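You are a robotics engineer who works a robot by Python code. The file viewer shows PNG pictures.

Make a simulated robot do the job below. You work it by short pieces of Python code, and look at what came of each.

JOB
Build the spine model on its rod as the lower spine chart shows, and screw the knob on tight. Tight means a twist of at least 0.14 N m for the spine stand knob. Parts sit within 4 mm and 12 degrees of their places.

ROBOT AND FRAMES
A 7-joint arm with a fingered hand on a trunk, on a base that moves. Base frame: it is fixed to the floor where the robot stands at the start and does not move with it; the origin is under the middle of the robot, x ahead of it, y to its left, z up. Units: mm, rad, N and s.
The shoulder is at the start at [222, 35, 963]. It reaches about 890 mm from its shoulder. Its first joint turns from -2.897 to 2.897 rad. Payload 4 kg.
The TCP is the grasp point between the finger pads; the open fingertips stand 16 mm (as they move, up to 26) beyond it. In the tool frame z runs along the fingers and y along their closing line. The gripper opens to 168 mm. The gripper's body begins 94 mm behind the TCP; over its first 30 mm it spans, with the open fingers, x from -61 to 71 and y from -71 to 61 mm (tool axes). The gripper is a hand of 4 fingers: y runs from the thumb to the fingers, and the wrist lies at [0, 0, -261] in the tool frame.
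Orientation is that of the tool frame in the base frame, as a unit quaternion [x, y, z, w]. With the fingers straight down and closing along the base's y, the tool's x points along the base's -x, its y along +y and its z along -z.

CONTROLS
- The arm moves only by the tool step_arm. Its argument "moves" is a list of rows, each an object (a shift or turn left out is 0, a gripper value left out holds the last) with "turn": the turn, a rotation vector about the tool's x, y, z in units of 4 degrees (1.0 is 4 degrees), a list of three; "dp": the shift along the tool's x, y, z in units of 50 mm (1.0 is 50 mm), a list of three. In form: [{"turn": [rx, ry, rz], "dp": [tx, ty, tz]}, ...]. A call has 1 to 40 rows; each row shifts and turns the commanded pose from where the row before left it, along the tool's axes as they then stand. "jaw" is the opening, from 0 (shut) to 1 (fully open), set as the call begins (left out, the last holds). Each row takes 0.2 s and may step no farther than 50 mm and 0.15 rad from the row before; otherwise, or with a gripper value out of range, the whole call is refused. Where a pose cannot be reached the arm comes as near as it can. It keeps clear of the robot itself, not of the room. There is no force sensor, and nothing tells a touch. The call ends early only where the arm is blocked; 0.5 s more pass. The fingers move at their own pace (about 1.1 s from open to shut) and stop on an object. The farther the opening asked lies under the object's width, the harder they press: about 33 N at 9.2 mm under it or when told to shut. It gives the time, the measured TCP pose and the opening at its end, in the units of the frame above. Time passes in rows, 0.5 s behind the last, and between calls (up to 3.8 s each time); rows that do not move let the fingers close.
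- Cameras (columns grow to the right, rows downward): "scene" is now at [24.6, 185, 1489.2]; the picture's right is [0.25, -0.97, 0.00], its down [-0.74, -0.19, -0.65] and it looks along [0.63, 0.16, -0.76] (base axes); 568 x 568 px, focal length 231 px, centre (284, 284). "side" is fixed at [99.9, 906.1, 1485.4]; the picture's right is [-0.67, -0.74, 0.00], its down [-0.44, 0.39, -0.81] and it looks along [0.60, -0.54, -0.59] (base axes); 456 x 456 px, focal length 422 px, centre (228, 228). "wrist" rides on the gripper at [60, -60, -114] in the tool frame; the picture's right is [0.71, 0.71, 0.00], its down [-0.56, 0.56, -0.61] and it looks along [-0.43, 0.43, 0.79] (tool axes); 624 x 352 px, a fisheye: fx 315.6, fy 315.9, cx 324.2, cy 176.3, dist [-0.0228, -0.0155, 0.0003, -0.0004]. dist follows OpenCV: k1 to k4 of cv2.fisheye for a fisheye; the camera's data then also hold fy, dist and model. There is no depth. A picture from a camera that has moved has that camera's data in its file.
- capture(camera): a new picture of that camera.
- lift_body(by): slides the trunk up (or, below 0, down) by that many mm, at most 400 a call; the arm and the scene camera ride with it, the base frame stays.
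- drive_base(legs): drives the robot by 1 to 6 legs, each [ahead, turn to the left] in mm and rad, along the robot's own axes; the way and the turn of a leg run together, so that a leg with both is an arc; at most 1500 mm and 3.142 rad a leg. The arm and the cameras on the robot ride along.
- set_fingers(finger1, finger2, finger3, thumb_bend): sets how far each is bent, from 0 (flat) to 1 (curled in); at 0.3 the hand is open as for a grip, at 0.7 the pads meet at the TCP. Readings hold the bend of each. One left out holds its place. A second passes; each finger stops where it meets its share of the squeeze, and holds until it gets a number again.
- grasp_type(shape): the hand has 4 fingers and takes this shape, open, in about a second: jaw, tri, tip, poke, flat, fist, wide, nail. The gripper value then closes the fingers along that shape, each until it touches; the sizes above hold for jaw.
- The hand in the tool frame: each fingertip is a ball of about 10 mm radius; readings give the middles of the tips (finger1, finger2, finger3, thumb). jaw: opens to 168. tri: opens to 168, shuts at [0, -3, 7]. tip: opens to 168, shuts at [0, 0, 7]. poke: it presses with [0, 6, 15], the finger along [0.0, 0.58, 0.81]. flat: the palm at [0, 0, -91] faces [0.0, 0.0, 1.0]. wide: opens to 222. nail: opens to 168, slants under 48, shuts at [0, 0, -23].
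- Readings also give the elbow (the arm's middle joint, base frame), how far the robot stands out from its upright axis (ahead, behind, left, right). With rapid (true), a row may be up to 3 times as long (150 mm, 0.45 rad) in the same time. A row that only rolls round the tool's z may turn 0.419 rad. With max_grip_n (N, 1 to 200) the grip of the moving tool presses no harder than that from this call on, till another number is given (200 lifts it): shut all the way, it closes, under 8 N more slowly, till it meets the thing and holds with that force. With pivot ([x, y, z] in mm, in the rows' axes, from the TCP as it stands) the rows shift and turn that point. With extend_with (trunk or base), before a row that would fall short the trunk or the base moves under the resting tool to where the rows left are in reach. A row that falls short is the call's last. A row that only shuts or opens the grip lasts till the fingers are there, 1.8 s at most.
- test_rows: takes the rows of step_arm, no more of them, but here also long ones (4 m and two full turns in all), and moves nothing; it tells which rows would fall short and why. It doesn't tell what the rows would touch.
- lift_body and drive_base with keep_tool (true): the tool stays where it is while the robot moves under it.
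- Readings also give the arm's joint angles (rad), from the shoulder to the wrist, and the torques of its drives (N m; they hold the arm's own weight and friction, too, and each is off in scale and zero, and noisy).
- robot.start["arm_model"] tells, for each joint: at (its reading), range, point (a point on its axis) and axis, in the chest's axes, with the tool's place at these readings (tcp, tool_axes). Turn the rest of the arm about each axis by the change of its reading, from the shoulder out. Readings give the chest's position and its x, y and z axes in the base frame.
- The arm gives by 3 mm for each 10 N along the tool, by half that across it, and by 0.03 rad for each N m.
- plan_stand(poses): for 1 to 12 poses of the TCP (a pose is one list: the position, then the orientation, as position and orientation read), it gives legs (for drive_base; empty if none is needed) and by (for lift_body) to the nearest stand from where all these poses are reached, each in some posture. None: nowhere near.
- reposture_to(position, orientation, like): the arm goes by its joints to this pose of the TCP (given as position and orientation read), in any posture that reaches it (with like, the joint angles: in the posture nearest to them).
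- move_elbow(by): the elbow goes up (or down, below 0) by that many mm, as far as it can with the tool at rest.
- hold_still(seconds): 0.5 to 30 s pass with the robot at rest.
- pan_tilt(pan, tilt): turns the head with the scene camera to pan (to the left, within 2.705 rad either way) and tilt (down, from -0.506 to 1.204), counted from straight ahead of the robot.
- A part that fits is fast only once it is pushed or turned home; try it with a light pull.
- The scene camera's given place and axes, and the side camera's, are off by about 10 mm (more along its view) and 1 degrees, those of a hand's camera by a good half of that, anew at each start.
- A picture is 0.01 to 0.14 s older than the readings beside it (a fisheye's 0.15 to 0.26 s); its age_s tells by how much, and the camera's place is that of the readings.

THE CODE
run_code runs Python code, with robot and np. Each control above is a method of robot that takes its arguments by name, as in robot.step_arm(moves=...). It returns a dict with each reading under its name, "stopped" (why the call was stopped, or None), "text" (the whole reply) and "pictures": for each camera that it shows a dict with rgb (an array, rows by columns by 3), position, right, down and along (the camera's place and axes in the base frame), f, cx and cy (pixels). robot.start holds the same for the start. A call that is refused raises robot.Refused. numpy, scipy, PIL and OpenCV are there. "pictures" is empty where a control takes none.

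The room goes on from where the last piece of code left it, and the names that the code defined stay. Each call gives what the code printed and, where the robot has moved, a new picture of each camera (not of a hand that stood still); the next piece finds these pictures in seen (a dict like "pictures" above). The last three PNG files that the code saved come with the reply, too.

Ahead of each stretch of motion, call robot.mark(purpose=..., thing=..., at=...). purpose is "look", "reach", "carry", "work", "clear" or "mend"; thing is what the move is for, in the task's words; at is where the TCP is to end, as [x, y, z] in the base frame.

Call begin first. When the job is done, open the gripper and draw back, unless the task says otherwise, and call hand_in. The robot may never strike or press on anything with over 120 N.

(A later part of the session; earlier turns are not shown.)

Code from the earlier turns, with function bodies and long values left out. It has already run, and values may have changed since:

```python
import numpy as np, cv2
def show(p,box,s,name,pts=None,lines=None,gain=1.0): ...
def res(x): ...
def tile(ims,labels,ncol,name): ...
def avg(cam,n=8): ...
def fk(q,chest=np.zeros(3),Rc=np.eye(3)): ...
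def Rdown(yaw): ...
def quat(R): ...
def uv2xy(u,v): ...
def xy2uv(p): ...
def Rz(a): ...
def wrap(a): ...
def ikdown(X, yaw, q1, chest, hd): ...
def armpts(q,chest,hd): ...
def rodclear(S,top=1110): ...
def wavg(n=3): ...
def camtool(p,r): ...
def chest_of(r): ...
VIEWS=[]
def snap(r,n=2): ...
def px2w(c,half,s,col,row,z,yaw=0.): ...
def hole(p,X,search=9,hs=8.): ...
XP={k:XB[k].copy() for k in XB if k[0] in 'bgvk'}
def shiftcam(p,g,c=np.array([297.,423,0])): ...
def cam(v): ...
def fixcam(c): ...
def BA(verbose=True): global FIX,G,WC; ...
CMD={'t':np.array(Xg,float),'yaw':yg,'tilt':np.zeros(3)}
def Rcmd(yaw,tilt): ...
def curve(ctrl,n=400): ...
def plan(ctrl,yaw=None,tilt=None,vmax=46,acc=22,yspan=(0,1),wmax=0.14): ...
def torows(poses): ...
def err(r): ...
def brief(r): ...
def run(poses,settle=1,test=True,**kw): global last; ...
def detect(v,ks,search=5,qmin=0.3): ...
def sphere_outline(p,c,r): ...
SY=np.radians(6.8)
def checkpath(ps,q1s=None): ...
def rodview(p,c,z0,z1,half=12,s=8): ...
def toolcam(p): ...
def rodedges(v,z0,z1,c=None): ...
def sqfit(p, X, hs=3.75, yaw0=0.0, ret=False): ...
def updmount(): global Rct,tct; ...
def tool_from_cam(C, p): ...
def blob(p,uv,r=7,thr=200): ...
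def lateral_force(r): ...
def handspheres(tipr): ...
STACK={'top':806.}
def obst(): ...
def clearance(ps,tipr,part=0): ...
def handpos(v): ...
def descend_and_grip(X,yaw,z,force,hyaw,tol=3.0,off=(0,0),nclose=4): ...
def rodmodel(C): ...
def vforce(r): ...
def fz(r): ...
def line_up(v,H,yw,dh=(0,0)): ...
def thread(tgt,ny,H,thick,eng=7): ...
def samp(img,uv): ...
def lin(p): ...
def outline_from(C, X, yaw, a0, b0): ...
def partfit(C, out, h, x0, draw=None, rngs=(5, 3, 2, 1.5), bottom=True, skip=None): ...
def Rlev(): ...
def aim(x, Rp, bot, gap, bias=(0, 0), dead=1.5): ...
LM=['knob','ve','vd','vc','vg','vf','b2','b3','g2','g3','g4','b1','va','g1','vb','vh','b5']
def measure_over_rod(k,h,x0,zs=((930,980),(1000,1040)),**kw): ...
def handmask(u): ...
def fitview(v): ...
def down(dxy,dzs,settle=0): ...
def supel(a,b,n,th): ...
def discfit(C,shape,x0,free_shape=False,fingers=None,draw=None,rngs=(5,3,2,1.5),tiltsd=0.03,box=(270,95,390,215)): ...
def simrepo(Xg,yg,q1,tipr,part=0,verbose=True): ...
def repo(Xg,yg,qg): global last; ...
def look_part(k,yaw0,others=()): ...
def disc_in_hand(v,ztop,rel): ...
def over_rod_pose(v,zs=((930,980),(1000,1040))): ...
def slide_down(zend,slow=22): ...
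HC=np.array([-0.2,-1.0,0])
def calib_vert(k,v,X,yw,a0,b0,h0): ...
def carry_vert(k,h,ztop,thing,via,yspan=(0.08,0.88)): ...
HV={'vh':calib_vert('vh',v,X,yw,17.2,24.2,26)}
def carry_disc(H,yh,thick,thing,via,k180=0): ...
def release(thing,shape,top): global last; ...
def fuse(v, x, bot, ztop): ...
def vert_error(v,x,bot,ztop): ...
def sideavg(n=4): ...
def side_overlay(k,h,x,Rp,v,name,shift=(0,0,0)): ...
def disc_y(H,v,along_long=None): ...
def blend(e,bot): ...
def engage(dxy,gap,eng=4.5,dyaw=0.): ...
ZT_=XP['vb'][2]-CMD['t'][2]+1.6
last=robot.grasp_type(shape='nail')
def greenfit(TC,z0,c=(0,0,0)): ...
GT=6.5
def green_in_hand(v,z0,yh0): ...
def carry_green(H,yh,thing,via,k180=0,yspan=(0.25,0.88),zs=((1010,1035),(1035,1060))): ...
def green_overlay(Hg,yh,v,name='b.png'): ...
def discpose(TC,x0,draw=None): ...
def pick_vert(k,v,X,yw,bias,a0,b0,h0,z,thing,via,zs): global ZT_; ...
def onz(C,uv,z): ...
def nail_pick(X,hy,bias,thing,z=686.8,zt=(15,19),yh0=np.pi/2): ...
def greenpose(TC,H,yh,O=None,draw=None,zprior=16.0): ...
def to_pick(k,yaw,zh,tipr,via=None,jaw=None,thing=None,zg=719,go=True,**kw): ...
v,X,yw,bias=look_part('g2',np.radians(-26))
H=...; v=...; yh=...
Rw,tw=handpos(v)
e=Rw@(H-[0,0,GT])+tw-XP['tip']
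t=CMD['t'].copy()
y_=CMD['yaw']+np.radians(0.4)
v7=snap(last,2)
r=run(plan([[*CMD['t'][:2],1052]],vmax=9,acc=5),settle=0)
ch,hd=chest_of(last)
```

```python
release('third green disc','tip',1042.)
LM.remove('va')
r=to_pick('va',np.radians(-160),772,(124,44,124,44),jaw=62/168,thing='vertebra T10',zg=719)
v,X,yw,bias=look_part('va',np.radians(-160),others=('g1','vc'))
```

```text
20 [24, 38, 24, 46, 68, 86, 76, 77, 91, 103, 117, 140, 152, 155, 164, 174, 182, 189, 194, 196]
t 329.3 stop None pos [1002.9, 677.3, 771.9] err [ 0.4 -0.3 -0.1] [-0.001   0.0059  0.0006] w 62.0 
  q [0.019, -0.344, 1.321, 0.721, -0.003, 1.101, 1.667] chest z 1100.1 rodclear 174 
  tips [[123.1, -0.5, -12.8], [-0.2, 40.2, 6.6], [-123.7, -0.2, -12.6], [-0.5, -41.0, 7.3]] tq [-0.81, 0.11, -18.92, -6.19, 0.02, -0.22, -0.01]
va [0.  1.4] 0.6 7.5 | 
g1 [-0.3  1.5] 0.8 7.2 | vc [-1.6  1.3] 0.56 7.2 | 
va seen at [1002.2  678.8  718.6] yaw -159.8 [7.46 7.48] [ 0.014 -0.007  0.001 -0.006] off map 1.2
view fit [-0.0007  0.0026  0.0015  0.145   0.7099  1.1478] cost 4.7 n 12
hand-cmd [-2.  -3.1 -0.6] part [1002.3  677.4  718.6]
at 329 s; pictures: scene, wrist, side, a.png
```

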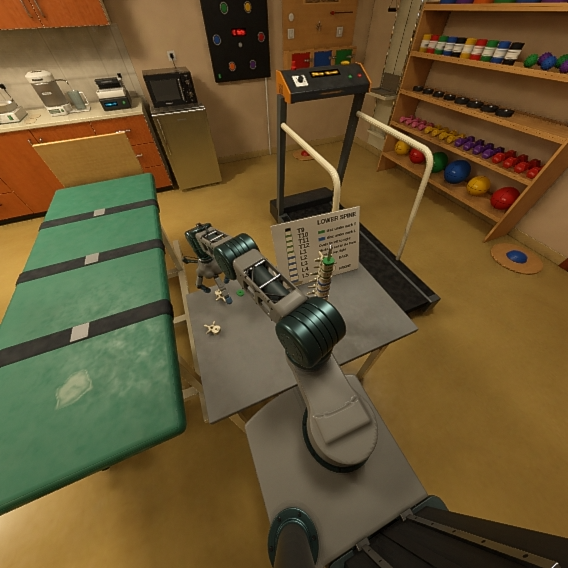

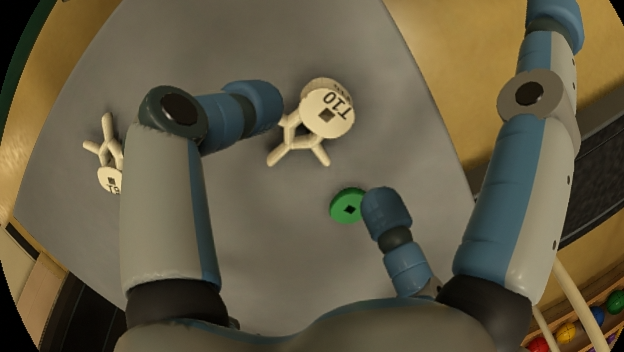

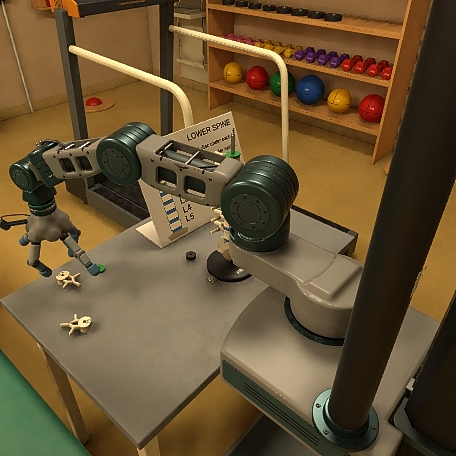

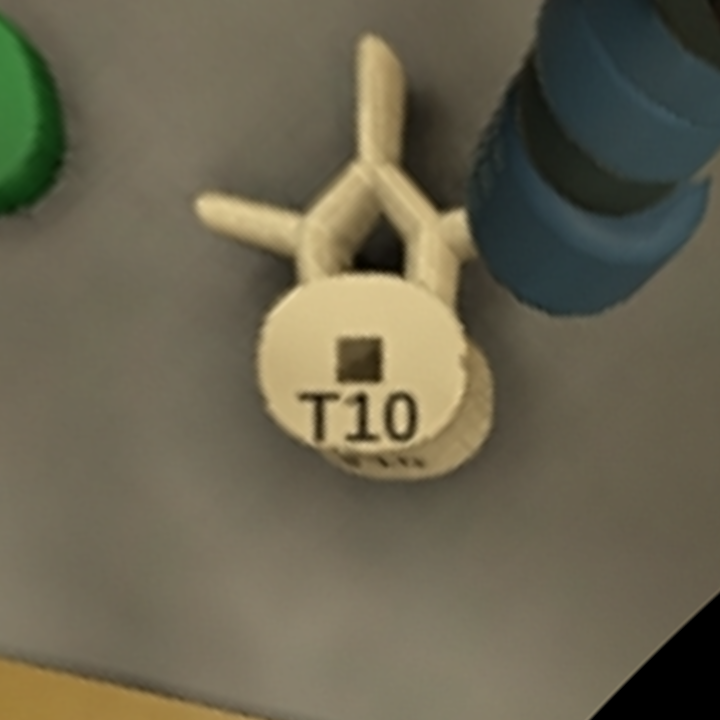

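```python
for uv in ((385,2),(430,90),(475,200)): print('table edge',onz(cam(v),uv,699).round())
v,x,Rp,bot,bias,e=pick_vert('va',v,X,yw,bias,14.7,17.3,20.8,719.3,'vertebra T10',[[955,620,1110],[800,400,1205]],((1056,1066),(1066,1078)))
detect(v,['vc'],search=4,qmin=0.4); fitview(v)
bf=fuse(v,x,bot,ZT_); e=vert_error(v,x,bot,ZT_); c=blend(e,bf)
Rw,tw=handpos(v); side_overlay('va',HV['va'],x,Rp,v,'b.png',shift=Rw@(bf-bot))
```

```text
table edge [1062.  723.  699.]
table edge [1070.  657.  699.]
table edge [1085.  539.  699.]
outline back 14.4 front 15.3 half-width 17.0, med res 0.19
height 18.0 [-0.012 -0.018 -0.04 ]
t 330.7 stop None pos [1003.3, 678.4, 718.5] err [-0.5 -0.2 -0.8] [-0.0011  0.0059 -0.0029] w 62.0 
  q [-0.065, -0.237, 1.494, 0.576, -0.003, 1.075, 1.644] chest z 1100.1 rodclear 184 
  tips [[123.1, -0.5, -12.8], [-0.2, 40.2, 6.6], [-123.7, -0.2, -12.6], [-0.5, -41.0, 7.3]] tq [0.07, -0.07, -19.07, -5.98, 0.08, -0.23, -0.01]
before closing: part [-0.4  1.3] 0.51 7.6
t 333.3 stop None pos [1003.5, 678.0, 718.5] err [-0.3 -0.6 -0.8] [-0.0011  0.0059 -0.0029] w 31.8 
  q [-0.063, -0.239, 1.492, 0.578, -0.002, 1.073, 1.644] chest z 1100.1 rodclear 183 
  tips [[101.9, -0.9, 1.9], [0.1, 24.6, 5.0], [-106.1, -0.2, 1.9], [0.0, -23.9, 5.7]] tq [-0.66, 0.19, -19.1, -6.16, -0.02, -0.15, 0.0]
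outline back 14.7 front 15.0 half-width 16.9, med res 0.13
top [-0.25 -0.73  1.43] bottom [ -0.48   0.17 -18.6 ] rot deg [2.6 0.6 4. ] med res 0.22 n 166 bottom res 0.15
depth: y -0.28 vs fingers -0.95, z 1.4 vs grasp 0.9 -> scale -0.0032
28 [210, 208, 203, 202, 202, 198, 186, 175, 165, 155, 148, 147, 148, 154, 163, 174, 178, 166, 154, 137, 121, 103, 87, 68]
t 339.4 stop None pos [755.7, 295.5, 1131.0] err [ 2.3 -3.2 -0.4] [-0.002   0.002  -0.0008] w 31.7 
  q [0.808, -0.581, -0.187, 1.791, -0.012, 1.541, -1.714] chest z 1099.5 rodclear 160 
  tips [[97.6, -0.6, 4.6], [0.1, 24.6, 5.0], [-108.7, 0.0, -0.3], [0.0, -23.9, 5.7]] tq [-0.89, 0.45, -6.6, -6.79, -0.08, -0.03, 0.04]
REJ knob [-2.8 -2.6] 0.27 7.8 | 
view fit [-0.     -0.0001 -0.     -0.0635  0.0024  0.0017] cost 0.0 n 8
top [ 1.19  1.04 -0.11] bottom [ -0.07   0.97 -20.12] rot deg [-0.2  3.6 -1.9] med res 0.17 n 160 bottom res -0.02
hand-cmd [ 0.2 -2.7 -0.7] mouth-tip [ 1.61 -0.95  3.4 ] part rot [-0.1  3.8 -6. ]
vc [0.9 0.8] 0.66 7.3 | 
view fit [ 0.0008  0.0003 -0.0003 -0.133  -0.165  -0.034 ] cost 0.3 n 10
depth: y 1.00 vs fingers -0.95, z -0.1 vs grasp 0.9 -> scale -0.0177
depth: y 1.00 vs fingers -0.95, z -0.1 vs grasp 0.9 -> scale -0.0177
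fused mouth-tip [ 0.39 -2.56  5.7 ]
open-loop [-0.55 -0.15] view [ 0.39 -2.56] -> [-0.17 -1.11]
at 339 s; pictures: scene, wrist, side, a.png, b.png
```

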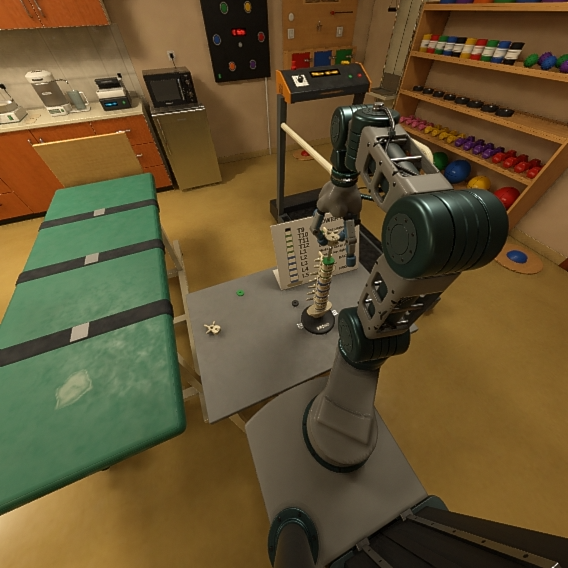

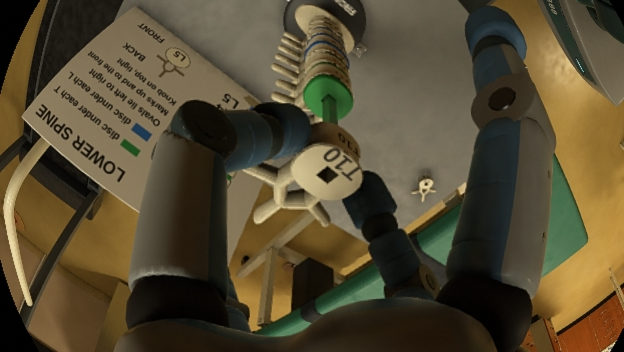

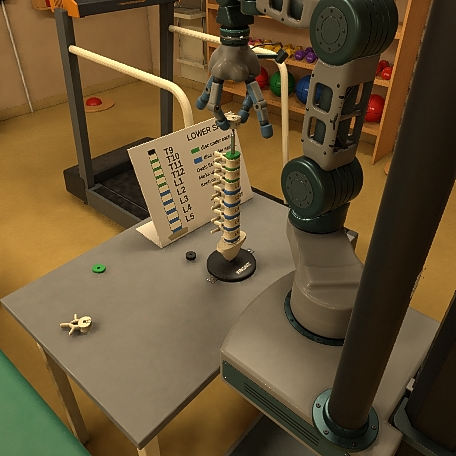

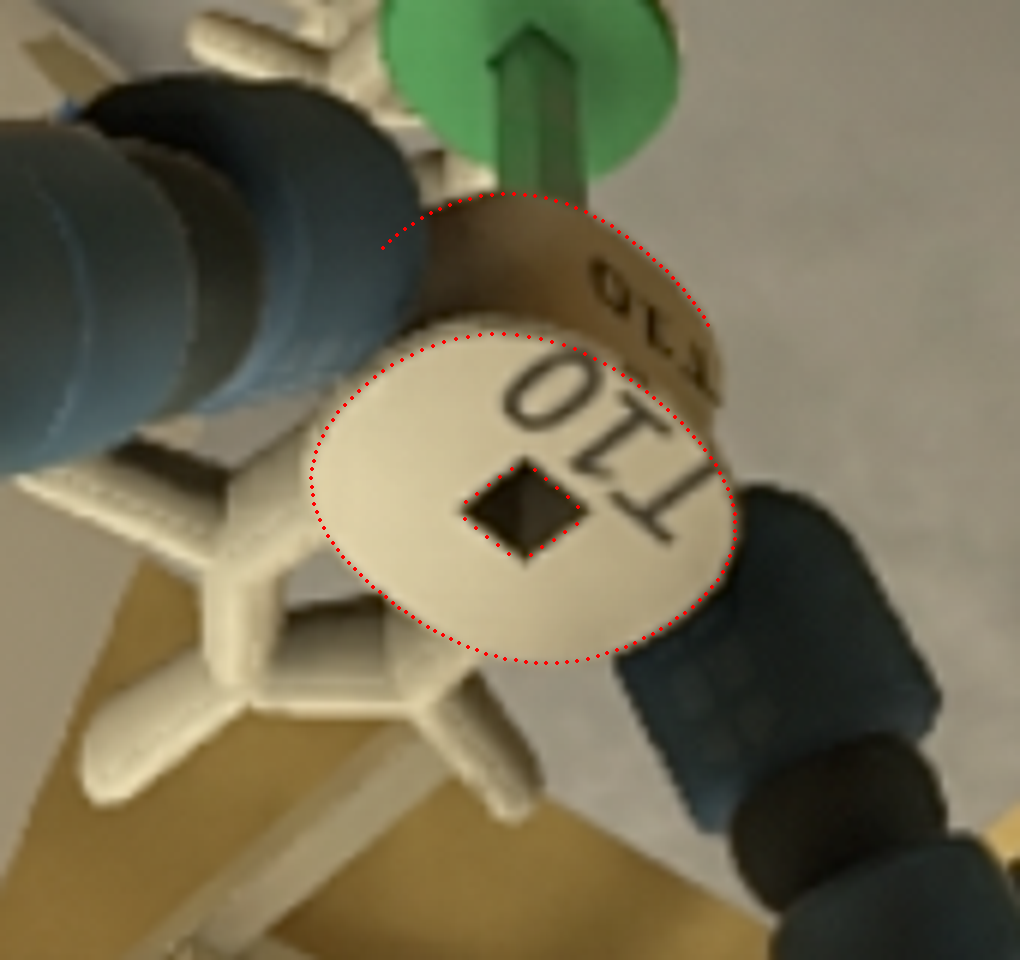

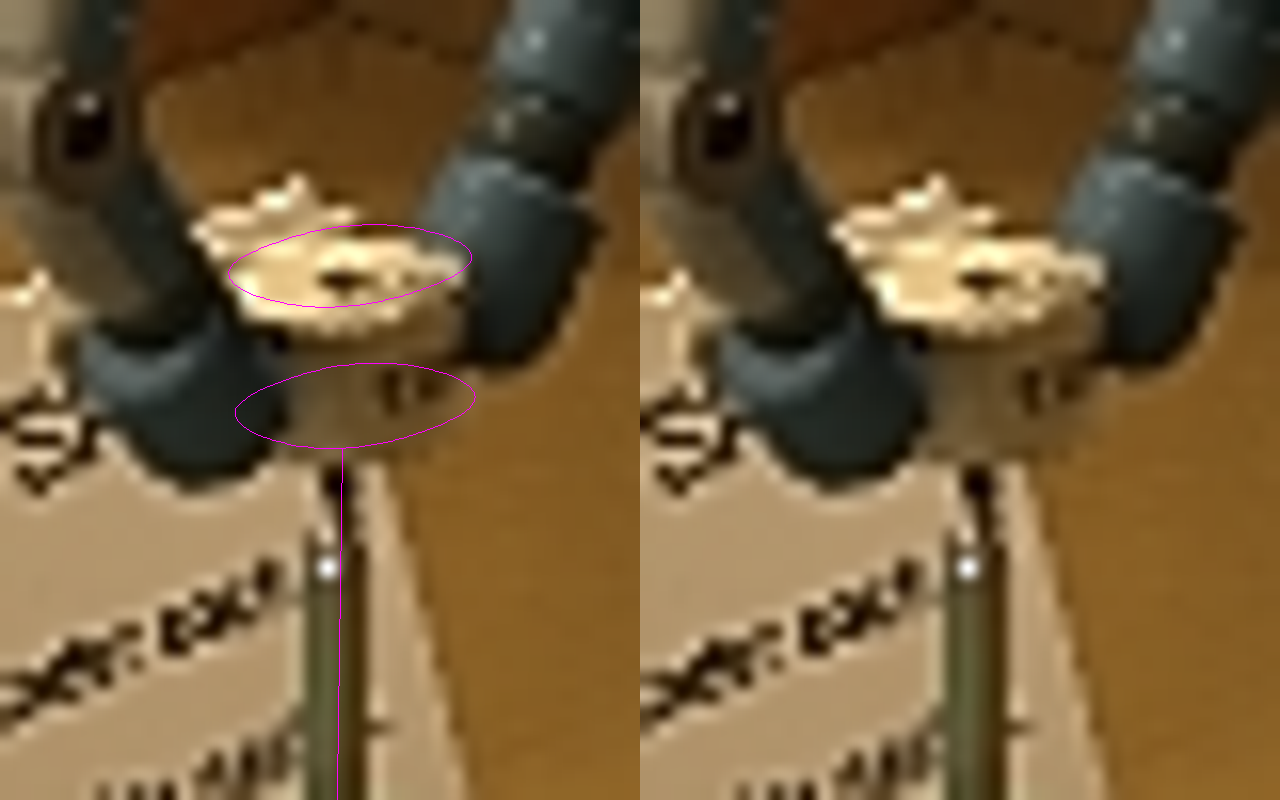

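```python
TC=toolcam(v['p']); Hs,yh,s2,_=sqfit(TC,hole(TC,x[:3])[0],yaw0=0); print(np.degrees(yh),np.degrees(CMD['yaw']))
dy=SY-CMD['yaw']-0.5*(yh+x[5]); print(np.degrees(dy))
t=CMD['t'].copy(); y_=CMD['yaw']+dy
r=run([(t+[0.15,1.1,-d],y_,CMD['tilt']) for d in (0.5,2,4,6,8,10)],settle=0); print('side',lateral_force(r),'up',fz(r))
if fz(r)<3 and np.hypot(*lateral_force(r))<3.5: r=slide_down(1068,27)
show(sideavg(),(202,115,262,185),12,'b.png')
```

```text
-0.9590887068009072 2.7939037746422266
5.458034834928874
t 341.0 stop None pos [753.9, 298.0, 1120.3] err [ 0.4 -1.8 -1.1] [ 0.0019  0.0021 -0.0018] w 31.7 
  q [0.82, -0.607, -0.19, 1.826, -0.01, 1.508, -1.798] chest z 1099.5 rodclear 151 
  tips [[97.6, -0.6, 4.6], [0.1, 24.6, 5.0], [-108.7, 0.0, -0.3], [0.0, -23.9, 5.7]] tq [-0.47, 0.17, -6.26, -6.38, 0.08, -0.18, -0.02]
side [-0.2  0.7] up 0.8
t 343.0 stop None pos [753.6, 299.2, 1096.1] err [ 0.1 -0.6  0.1] [ 0.0017  0.0041 -0.0018] w 31.7 
  q [0.826, -0.62, -0.19, 1.913, -0.003, 1.422, -1.796] chest z 1099.5 rodclear 126 
  tips [[97.6, -0.6, 4.6], [0.1, 24.6, 5.0], [-108.7, 0.0, -0.3], [0.0, -23.9, 5.7]] tq [-0.48, 0.11, -6.11, -6.28, -0.04, -0.13, 0.01]
side [-0.1 -0.1] up 1.4
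t 344.1 stop None pos [752.7, 299.4, 1067.0] err [-0.8 -0.4 -1. ] [ 0.0017  0.0041 -0.0018] w 31.7 
  q [0.833, -0.63, -0.18, 2.004, -0.002, 1.319, -1.794] chest z 1099.5 rodclear 97 
  tips [[97.6, -0.6, 4.6], [0.1, 24.6, 5.0], [-108.7, 0.0, -0.3], [0.0, -23.9, 5.7]] tq [-0.44, 0.0, -6.65, -6.37, 0.06, -0.11, -0.02]
side [0.  0.4] up -0.3
at 344 s; pictures: scene, wrist, side, b.png
```

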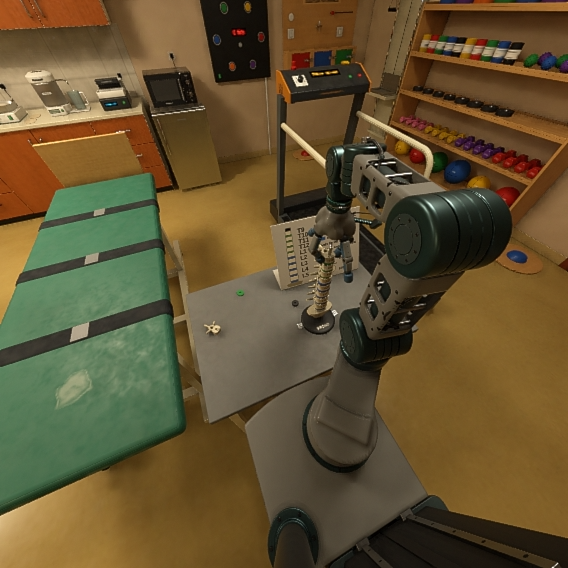

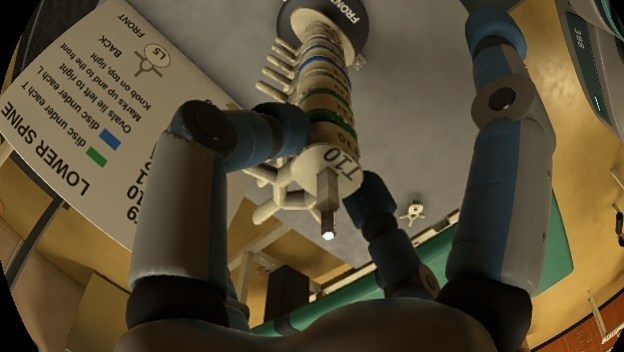

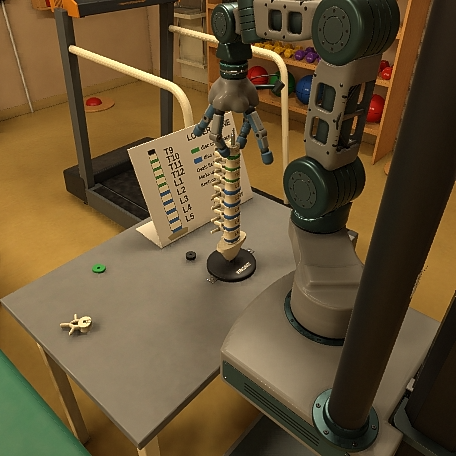

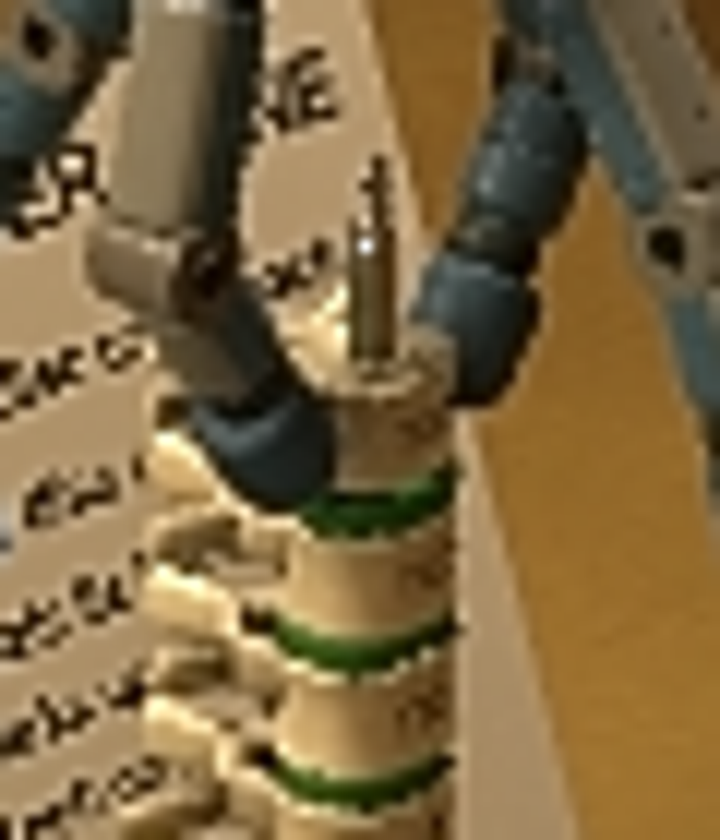

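```python
STACK['top']=1066.
ps=to_pick('g1',np.radians(-143),725,(124,44,124,44),go=False)
ps2=ps+[(np.array([*XP['g1'][:2],z]),np.radians(-143),np.zeros(3)) for z in (705,687)]
tx=robot.test_rows(moves=torows(ps2))['text']; print(tx); assert tx.startswith('every row')
release('vertebra T10','nail',1066.)
LM.remove('g1')
r=to_pick('g1',np.radians(-143),725,(124,44,124,44),jaw=42/168,thing='fourth green disc',zg=689)
v,X,yw,bias=look_part('g1',np.radians(-57))
```

```text
26 [30, 34, 24, 39, 55, 64, 70, 80, 81, 86, 97, 109, 118, 102, 90, 87, 87, 88, 92, 97, 105, 113, 114, 117, 117, 115]
every row is in reach
fingertips at the last pose, as now bent (base frame): [[1060.0, 644.0, 682.0], [996.0, 565.0, 681.0], [894.0, 520.0, 687.0], [967.0, 605.0, 681.0]]
26 [30, 34, 24, 39, 55, 64, 70, 80, 81, 86, 97, 109, 118, 102, 90, 87, 87, 88, 92, 97, 105, 113, 114, 117, 117, 115]
t 350.8 stop None pos [980.4, 586.3, 726.3] err [-0.5 -0.3  1.3] [-0.0006  0.0019  0.0015] w 42.1 
  q [-0.031, -0.122, 1.175, 1.201, -0.002, 0.768, 1.199] chest z 1099.5 rodclear 152 
  tips [[123.5, -0.4, -12.5], [0.0, 31.4, -22.2], [-124.1, 0.8, -13.1], [0.3, -31.1, -23.3]] tq [-0.68, 0.04, -17.65, -4.88, -0.04, -0.16, 0.01]
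g1 [-1.1 -1. ] 0.71 7.4 | 

g1 seen at [979.6 585.5 705.4] yaw -55.2 [7.6  7.65] [ 0.014  0.002 -0.018  0.001] off map 1.6
view fit [ 0.0005  0.0005  0.      0.8227 -0.8475 -0.0571] cost 1.6 n 8
hand-cmd [-1.6 -2.3  0.5] part [980.7 586.5 705.4]
at 351 s; pictures: scene, wrist, side, a.png
```

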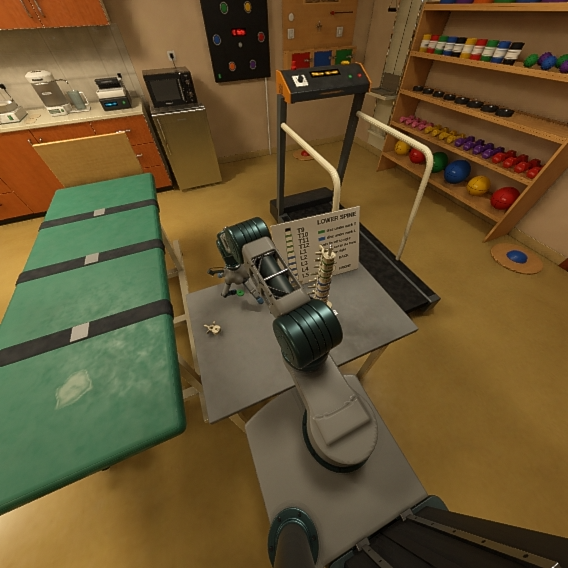

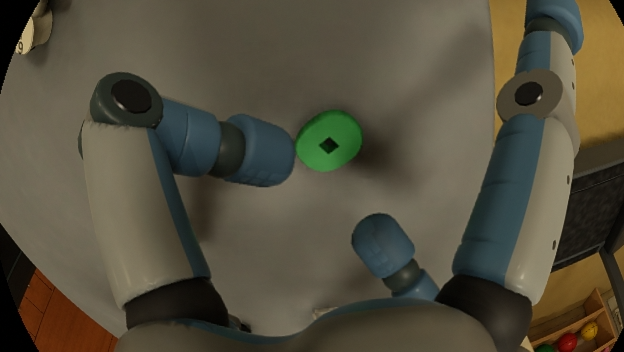

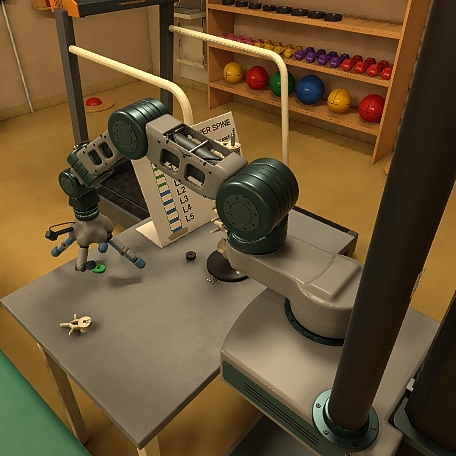

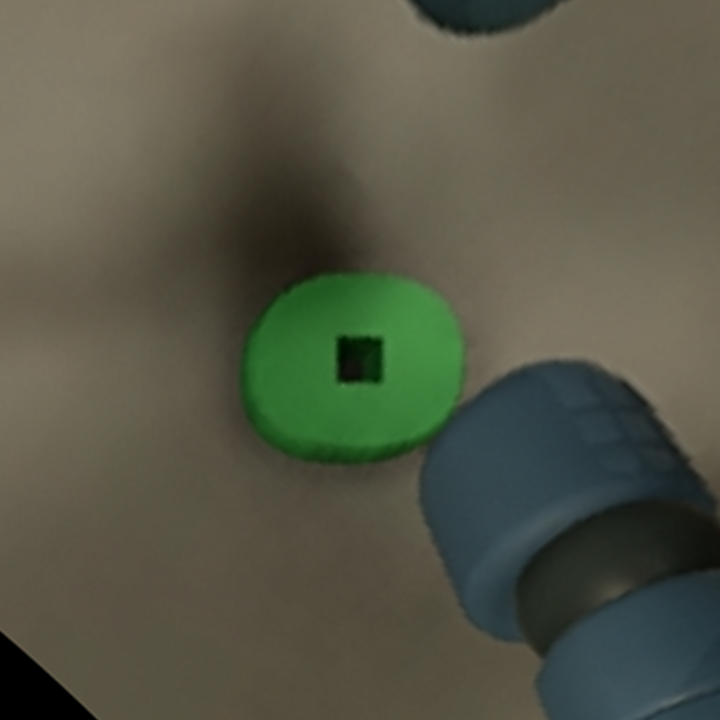

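```python
hy=yw-np.radians(86.5); tg=X[:2]-(0.7*bias+Rz(hy)@HC)[:2]
ps=plan([[tg[0],tg[1],704],[tg[0],tg[1],698]],yaw=hy,vmax=14,acc=12)+[(np.array([tg[0],tg[1],zz]),hy,np.zeros(3)) for zz in np.linspace(698,687.8,4)[1:]]
r=run(ps,settle=1); up=fz(r); v=snap(r,2); TC=toolcam(v['p'])
H,uv,q,sz=hole(TC,np.array([0,-1,16.]),search=9); H,yh,s2,_=sqfit(TC,H,yaw0=np.radians(86.5)); print('up',up,'disc at z=16:',H.round(1),np.degrees(yh).round(1),np.round(s2,2),round(q,2))
greenpose(TC,H,yh,draw='a.png')
for vv in VIEWS[-14:-1]:
    if abs(vv['r']['grip_width']-42)<3 and vv['r']['position'][2]<700: greenpose(toolcam(vv['p']),hole(toolcam(vv['p']),np.array([0,-1,16.]),search=9)[0],np.radians(88))
```

```text
t 352.9 stop None pos [981.5, 586.4, 690.4] err [-0.7 -0.8  2.6] [-0.0109  0.0131  0.0004] w 42.1 
  q [-0.047, -0.112, 1.306, 1.075, 0.012, 0.777, 1.173] chest z 1099.6 rodclear 152 
  tips [[124.9, 0.0, -14.0], [0.0, 31.4, -22.2], [-126.0, -0.3, -14.6], [0.3, -31.1, -23.3]] tq [-0.26, 0.77, -14.63, -3.72, 0.15, 0.07, -0.04]
up 6.9 disc at z=16: [-0.3 -1.8 16. ] 85.5 [7.54 7.5 ] 0.66
green top [-2.17 -3.55 18.77] bottom [-2.5  -3.76 12.28] tilt/yaw [-1.9  3.  89.7] res 0.15
green top [-1.41 -2.95 17.52] bottom [-1.61 -3.07 11.03] tilt/yaw [-1.   1.7 90. ] res 0.13
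at 353 s; pictures: scene, wrist, side, a.png
```

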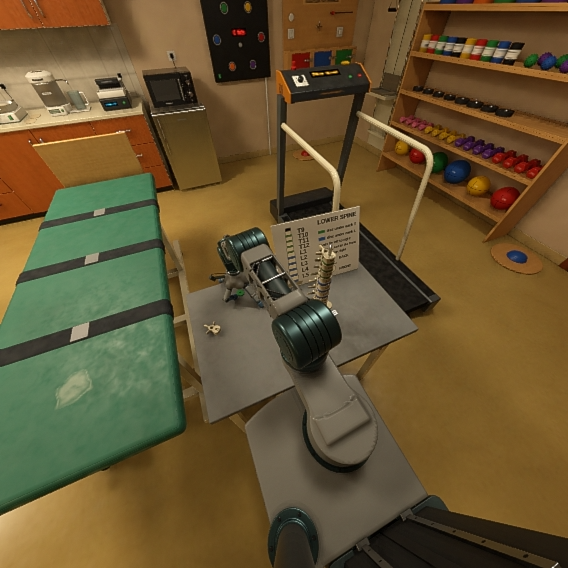

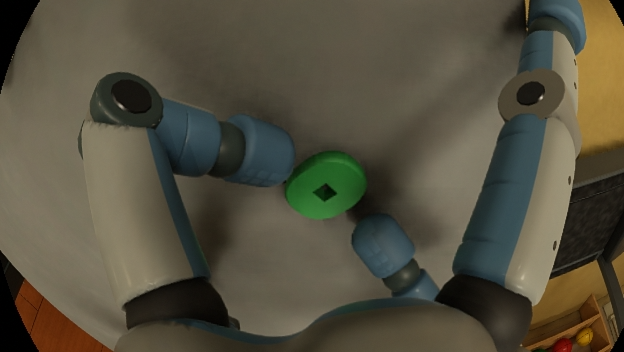

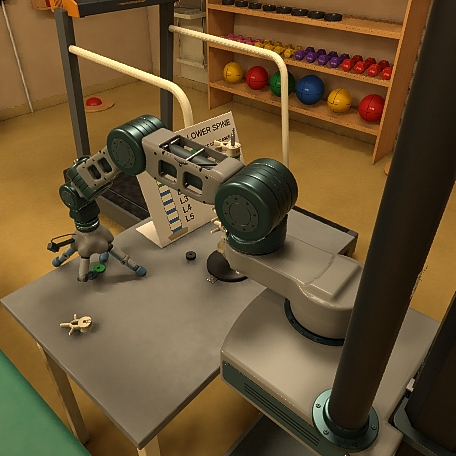

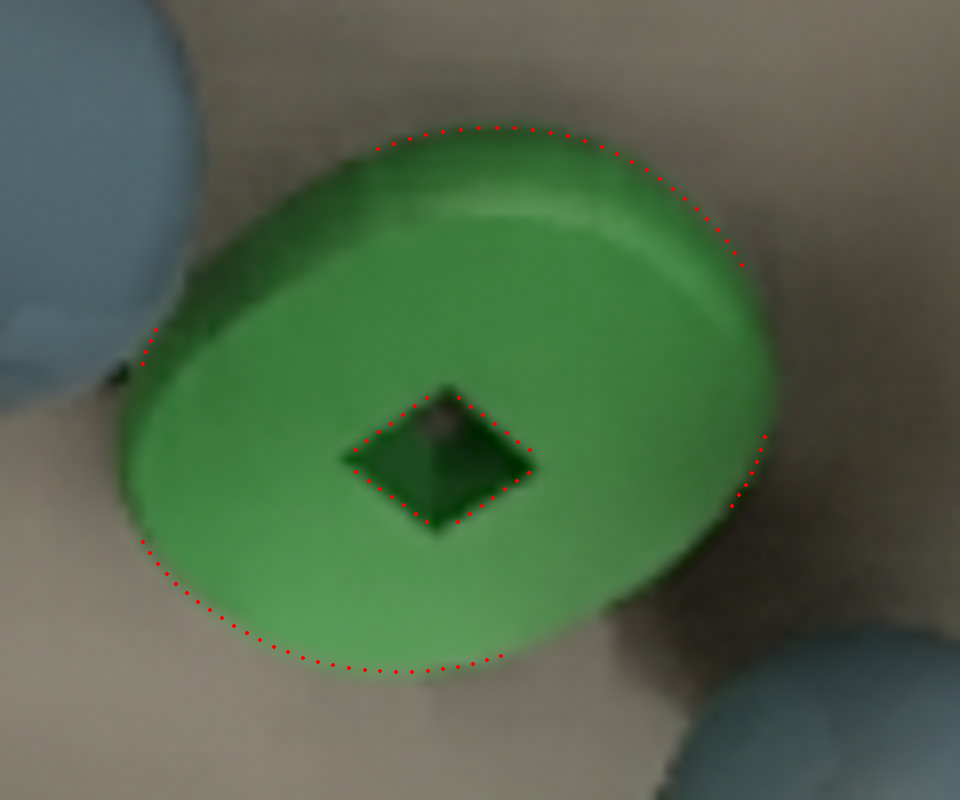

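```python
r=run([],settle=3,test=False,jaw=0,max_grip_n=5); v=snap(r,2); H0,yh=green_in_hand(v,16.4,yh)
robot.mark(purpose='carry',thing='fourth green disc',at=[752,298,1078])
t=CMD['t']; r=run([(t+[0,0,d],CMD['yaw'],CMD['tilt']) for d in (6,14,22,30,38)],settle=0)
v=snap(r,2); H,yh=green_in_hand(v,16.4,yh); show(v['p'],(270,120,390,250),7,'a.png',gain=1.4)
if np.linalg.norm(H-H0)>2: raise RuntimeError('moved in the pinch')
Hg=H.copy(); t=CMD['t']
v,H,yh,e,ye=carry_green(H,yh,'fourth green disc',[[t[0],t[1],900],[935,550,1110],[810,390,1178]],zs=((1072,1079),(1079,1086)))
c=blend(e,H-[0,0,GT]); xg,bg=greenpose(toolcam(v['p']),H,yh); green_overlay(H,yh,v)
```

```text
t 354.5 stop None pos [982.6, 586.4, 692.6] err [ 0.4 -0.8  4.8] [-0.0103  0.0113 -0.0015] w 22.8 
  q [-0.045, -0.112, 1.302, 1.08, 0.01, 0.773, 1.173] chest z 1099.6 rodclear 151 
  tips [[123.7, -0.1, -12.3], [-1.1, 19.9, -24.9], [-124.9, -0.7, -12.9], [-0.5, -19.1, -23.9]] tq [-0.16, 0.61, -14.0, -3.38, 0.07, -0.07, -0.05]
green in hand [-0.99 -1.11 16.4 ] -> [-0.82 -0.93 16.11] yaw 85.6 [7.46 7.4 ] fingers -0.9 q 0.63
t 356.0 stop None pos [982.8, 585.3, 725.5] err [ 0.6 -1.9 -0.3] [-0.0007  0.0019 -0.0015] w 22.4 
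  q [-0.037, -0.119, 1.182, 1.187, 0.002, 0.775, 1.175] chest z 1099.5 rodclear 153 
  tips [[103.9, -0.1, 1.7], [0.1, 19.9, -23.6], [-104.0, -0.5, 1.8], [-0.5, -19.1, -23.9]] tq [-0.86, 0.07, -17.53, -5.27, 0.01, -0.08, 0.01]
green in hand [-1.06 -1.25 16.4 ] -> [-0.7  -0.89 15.81] yaw 87.0 [7.36 7.31] fingers -0.9 q 0.6
19 [117, 119, 120, 114, 110, 109, 110, 115, 131, 115, 106, 99, 96, 90, 70] yaw -80.2
t 360.3 stop None pos [753.3, 296.0, 1103.6] err [ 0.5 -1.4 -0.3] [ 0.0018 -0.0041 -0.0034] w 22.3 
  q [0.646, -0.321, -0.246, 1.936, -0.016, 1.45, -0.36] chest z 1099.3 rodclear 134 
  tips [[102.1, 0.3, 2.6], [0.1, 19.9, -23.6], [-101.4, -0.1, 3.0], [-0.5, -19.1, -23.9]] tq [-1.16, -0.29, -5.93, -6.38, 0.07, -0.06, -0.05]
knob [ 1.8 -0.1] 0.56 5.7 | 
view fit [ 0.0017 -0.0005 -0.0004 -0.4637 -0.3637 -0.1135] cost 1.2 n 10
green in hand [-0.71 -0.76 15.81] -> [-0.46 -0.5  15.4 ] yaw 85.0 [7.39 7.11] fingers -0.9 q 0.72
hand-cmd [-0.5 -3.  -0.6] mouth-tip [-0.05 -3.23  4.95] yaw err -2.2
open-loop [-0.54 -0.85] view [-0.05 -3.23] -> [-0.34 -1.8 ]
green top [-1.56 -1.82 17.15] bottom [-2.   -1.81 10.66] tilt/yaw [ 0.1  3.9 87.7] res 0.15
at 360 s; pictures: scene, wrist, side, a.png, b.png
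```

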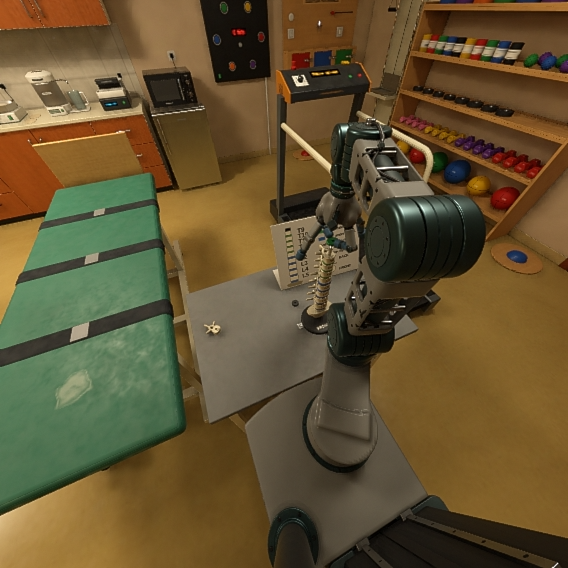

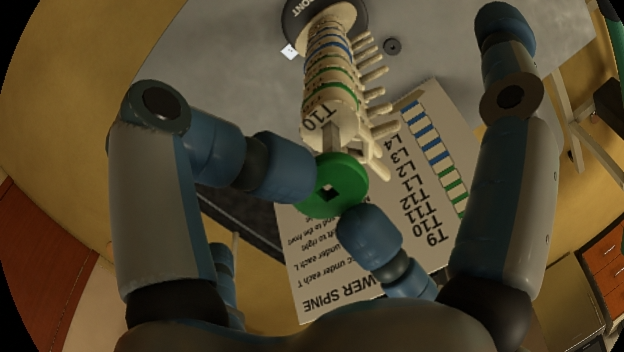

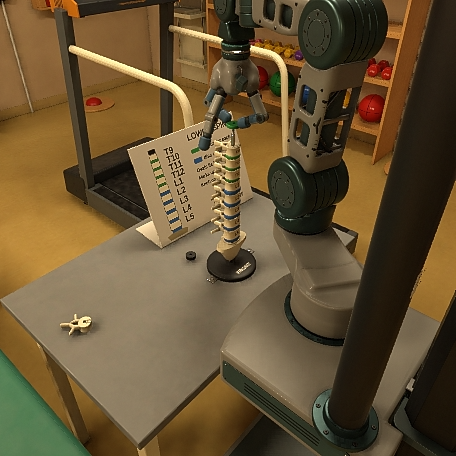

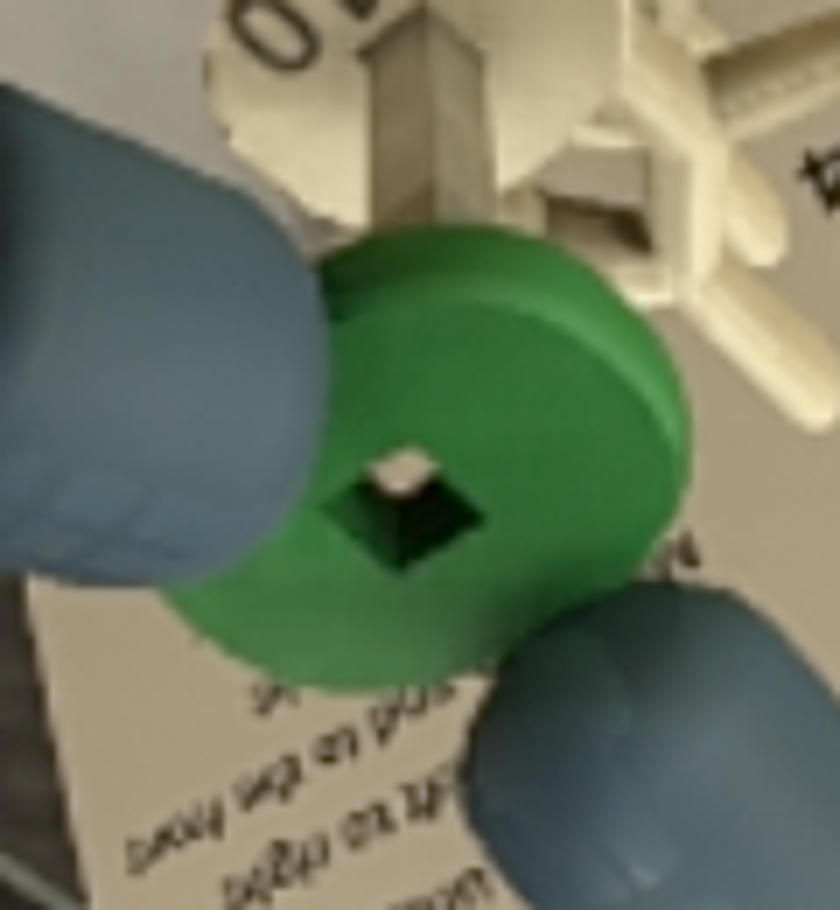

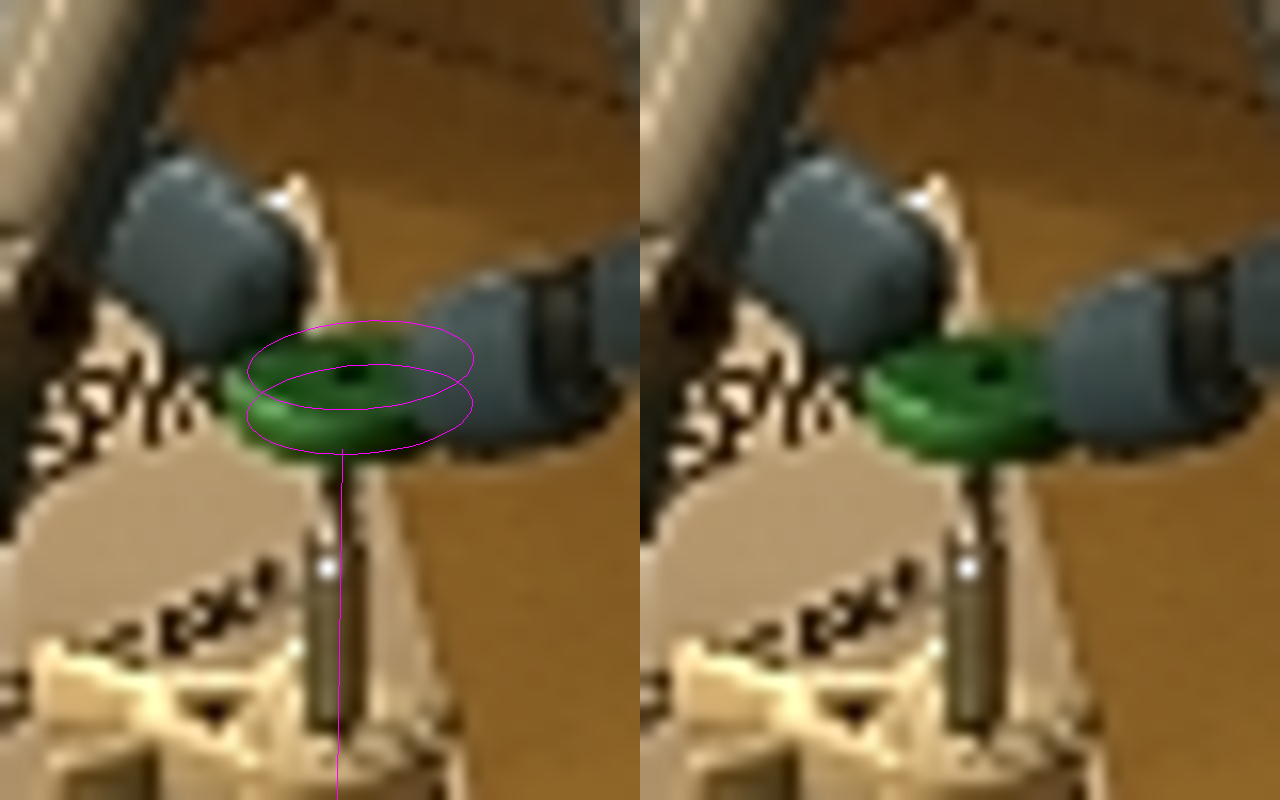

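```python
t=CMD['t'].copy(); y_=CMD['yaw']+np.radians(1.0)
r=run([(t+[0.4,2.4,-d],y_,CMD['tilt']) for d in (0,1,2.5,4,5.7,7.5,9.3,11.2,13)],settle=0); print('side',lateral_force(r),'up',fz(r))
v7=snap(last,2); show(v7['p'],(270,120,390,250),7,'a.png',gain=1.4)
```

```text
t 362.5 stop None pos [753.9, 298.3, 1091.3] err [ 0.7 -1.5  0.4] [ 0.0015 -0.0013 -0.0037] w 22.2 
  q [0.642, -0.33, -0.248, 1.981, -0.01, 1.405, -0.368] chest z 1099.3 rodclear 122 
  tips [[102.1, 0.3, 2.6], [0.1, 19.9, -23.6], [-101.4, -0.1, 3.0], [-0.5, -19.1, -23.9]] tq [-0.69, 0.13, -5.6, -6.35, 0.0, -0.19, -0.01]
side [-0.3  0.1] up 0.7
at 363 s; pictures: scene, wrist, side, a.png
```

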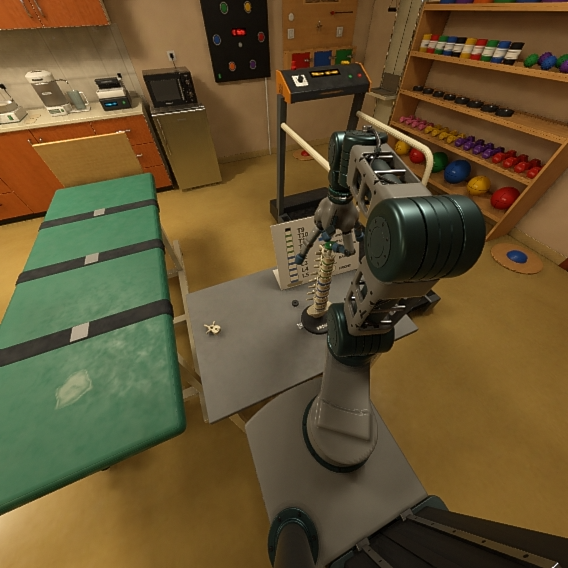

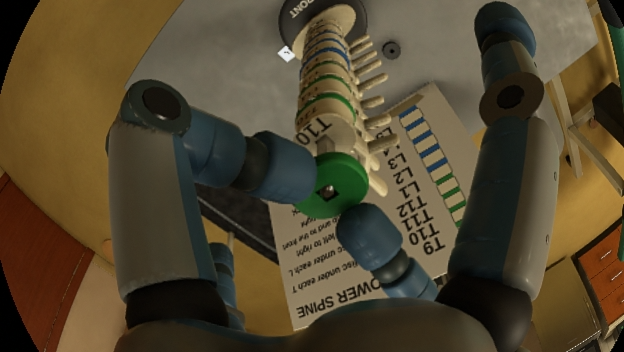

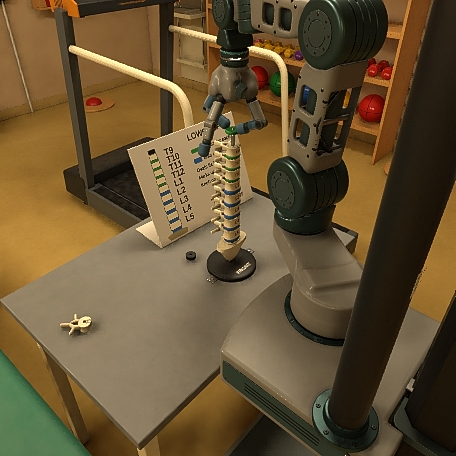

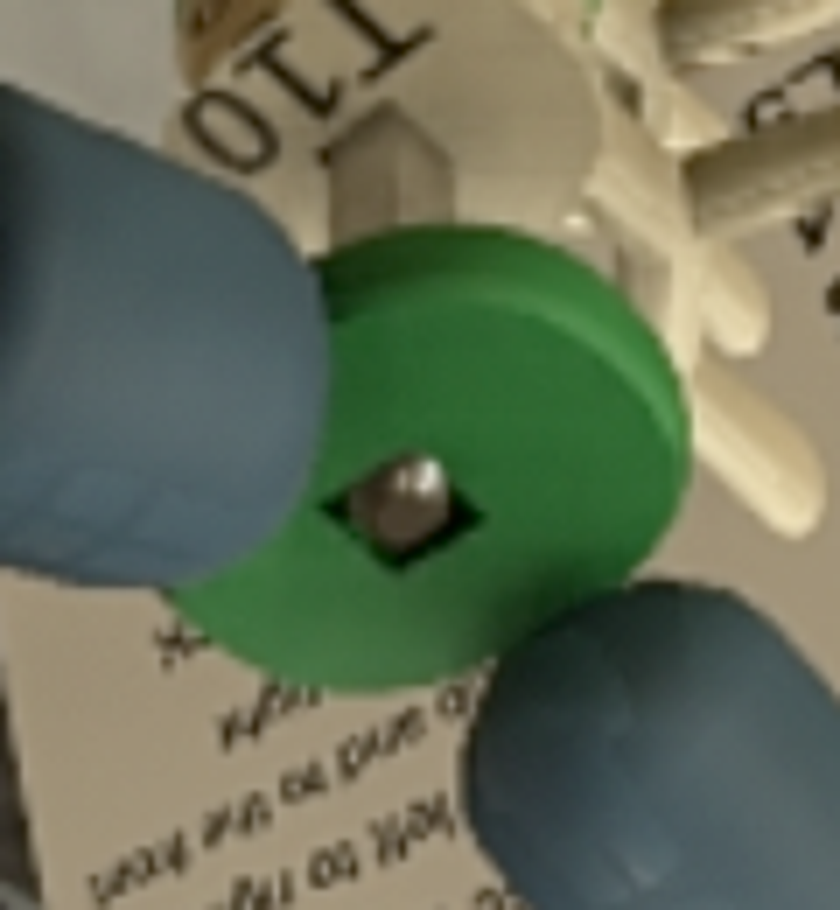

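```python
r=down((0,0),list(np.arange(2,26.1,2.)),settle=0)
assert fz(r)<4
t=CMD['t']; robot.mark(purpose='clear',thing='fourth green disc',at=[float(t[0]),float(t[1]),1150.])
r=run([],settle=1,test=False,jaw=48/168,max_grip_n=12); STACK['top']=1072.
show(sideavg(),(202,115,262,185),12,'b.png')
LM.remove('vc')
t=CMD['t']; h=XP['vc']; u=(h[:2]-t[:2])/np.linalg.norm(h[:2]-t[:2])
ps=plan([[t[0],t[1],1150],[*(t[:2]+u*25),1185],[*(t[:2]+u*150),1160],[h[0],h[1],1000],[h[0],h[1],772]],yaw=np.radians(52),yspan=(0.12,0.92),acc=20)
print(clearance(ps,(124,34,124,34)))
```

```text
t 365.4 stop None pos [752.7, 299.4, 1065.2] err [-0.5 -0.4  0.3] [ 0.0031 -0.0025 -0.0025] w 21.0 
  q [0.642, -0.335, -0.243, 2.066, -0.009, 1.316, -0.368] chest z 1099.3 rodclear 96 
  tips [[102.1, 0.3, 2.6], [0.1, 19.9, -23.6], [-101.4, -0.1, 3.0], [-0.5, -19.1, -23.9]] tq [-1.06, -0.05, -5.69, -6.38, 0.06, -0.24, 0.0]
side [-0.5  0.2] up 0.5
t 367.0 stop None pos [752.8, 299.4, 1065.2] err [-0.4 -0.4  0.3] [ 0.0003 -0.0028 -0.0037] w 48.4 
  q [0.642, -0.335, -0.243, 2.066, -0.007, 1.316, -0.368] chest z 1099.3 rodclear 96 
  tips [[123.6, -0.2, -12.2], [0.3, 34.1, -22.9], [-122.8, 0.0, -11.8], [-0.2, -32.9, -22.0]] tq [-0.65, 0.16, -5.67, -6.48, 0.01, -0.08, -0.01]
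[-12, 0, 17, 39, 59, 74, 89, 93, 103, 116, 128, 143, 164, 187, 205, 208, 214, 224, 233, 241, 247, 245, 245]
at 367 s; pictures: scene, wrist, side, b.png
```

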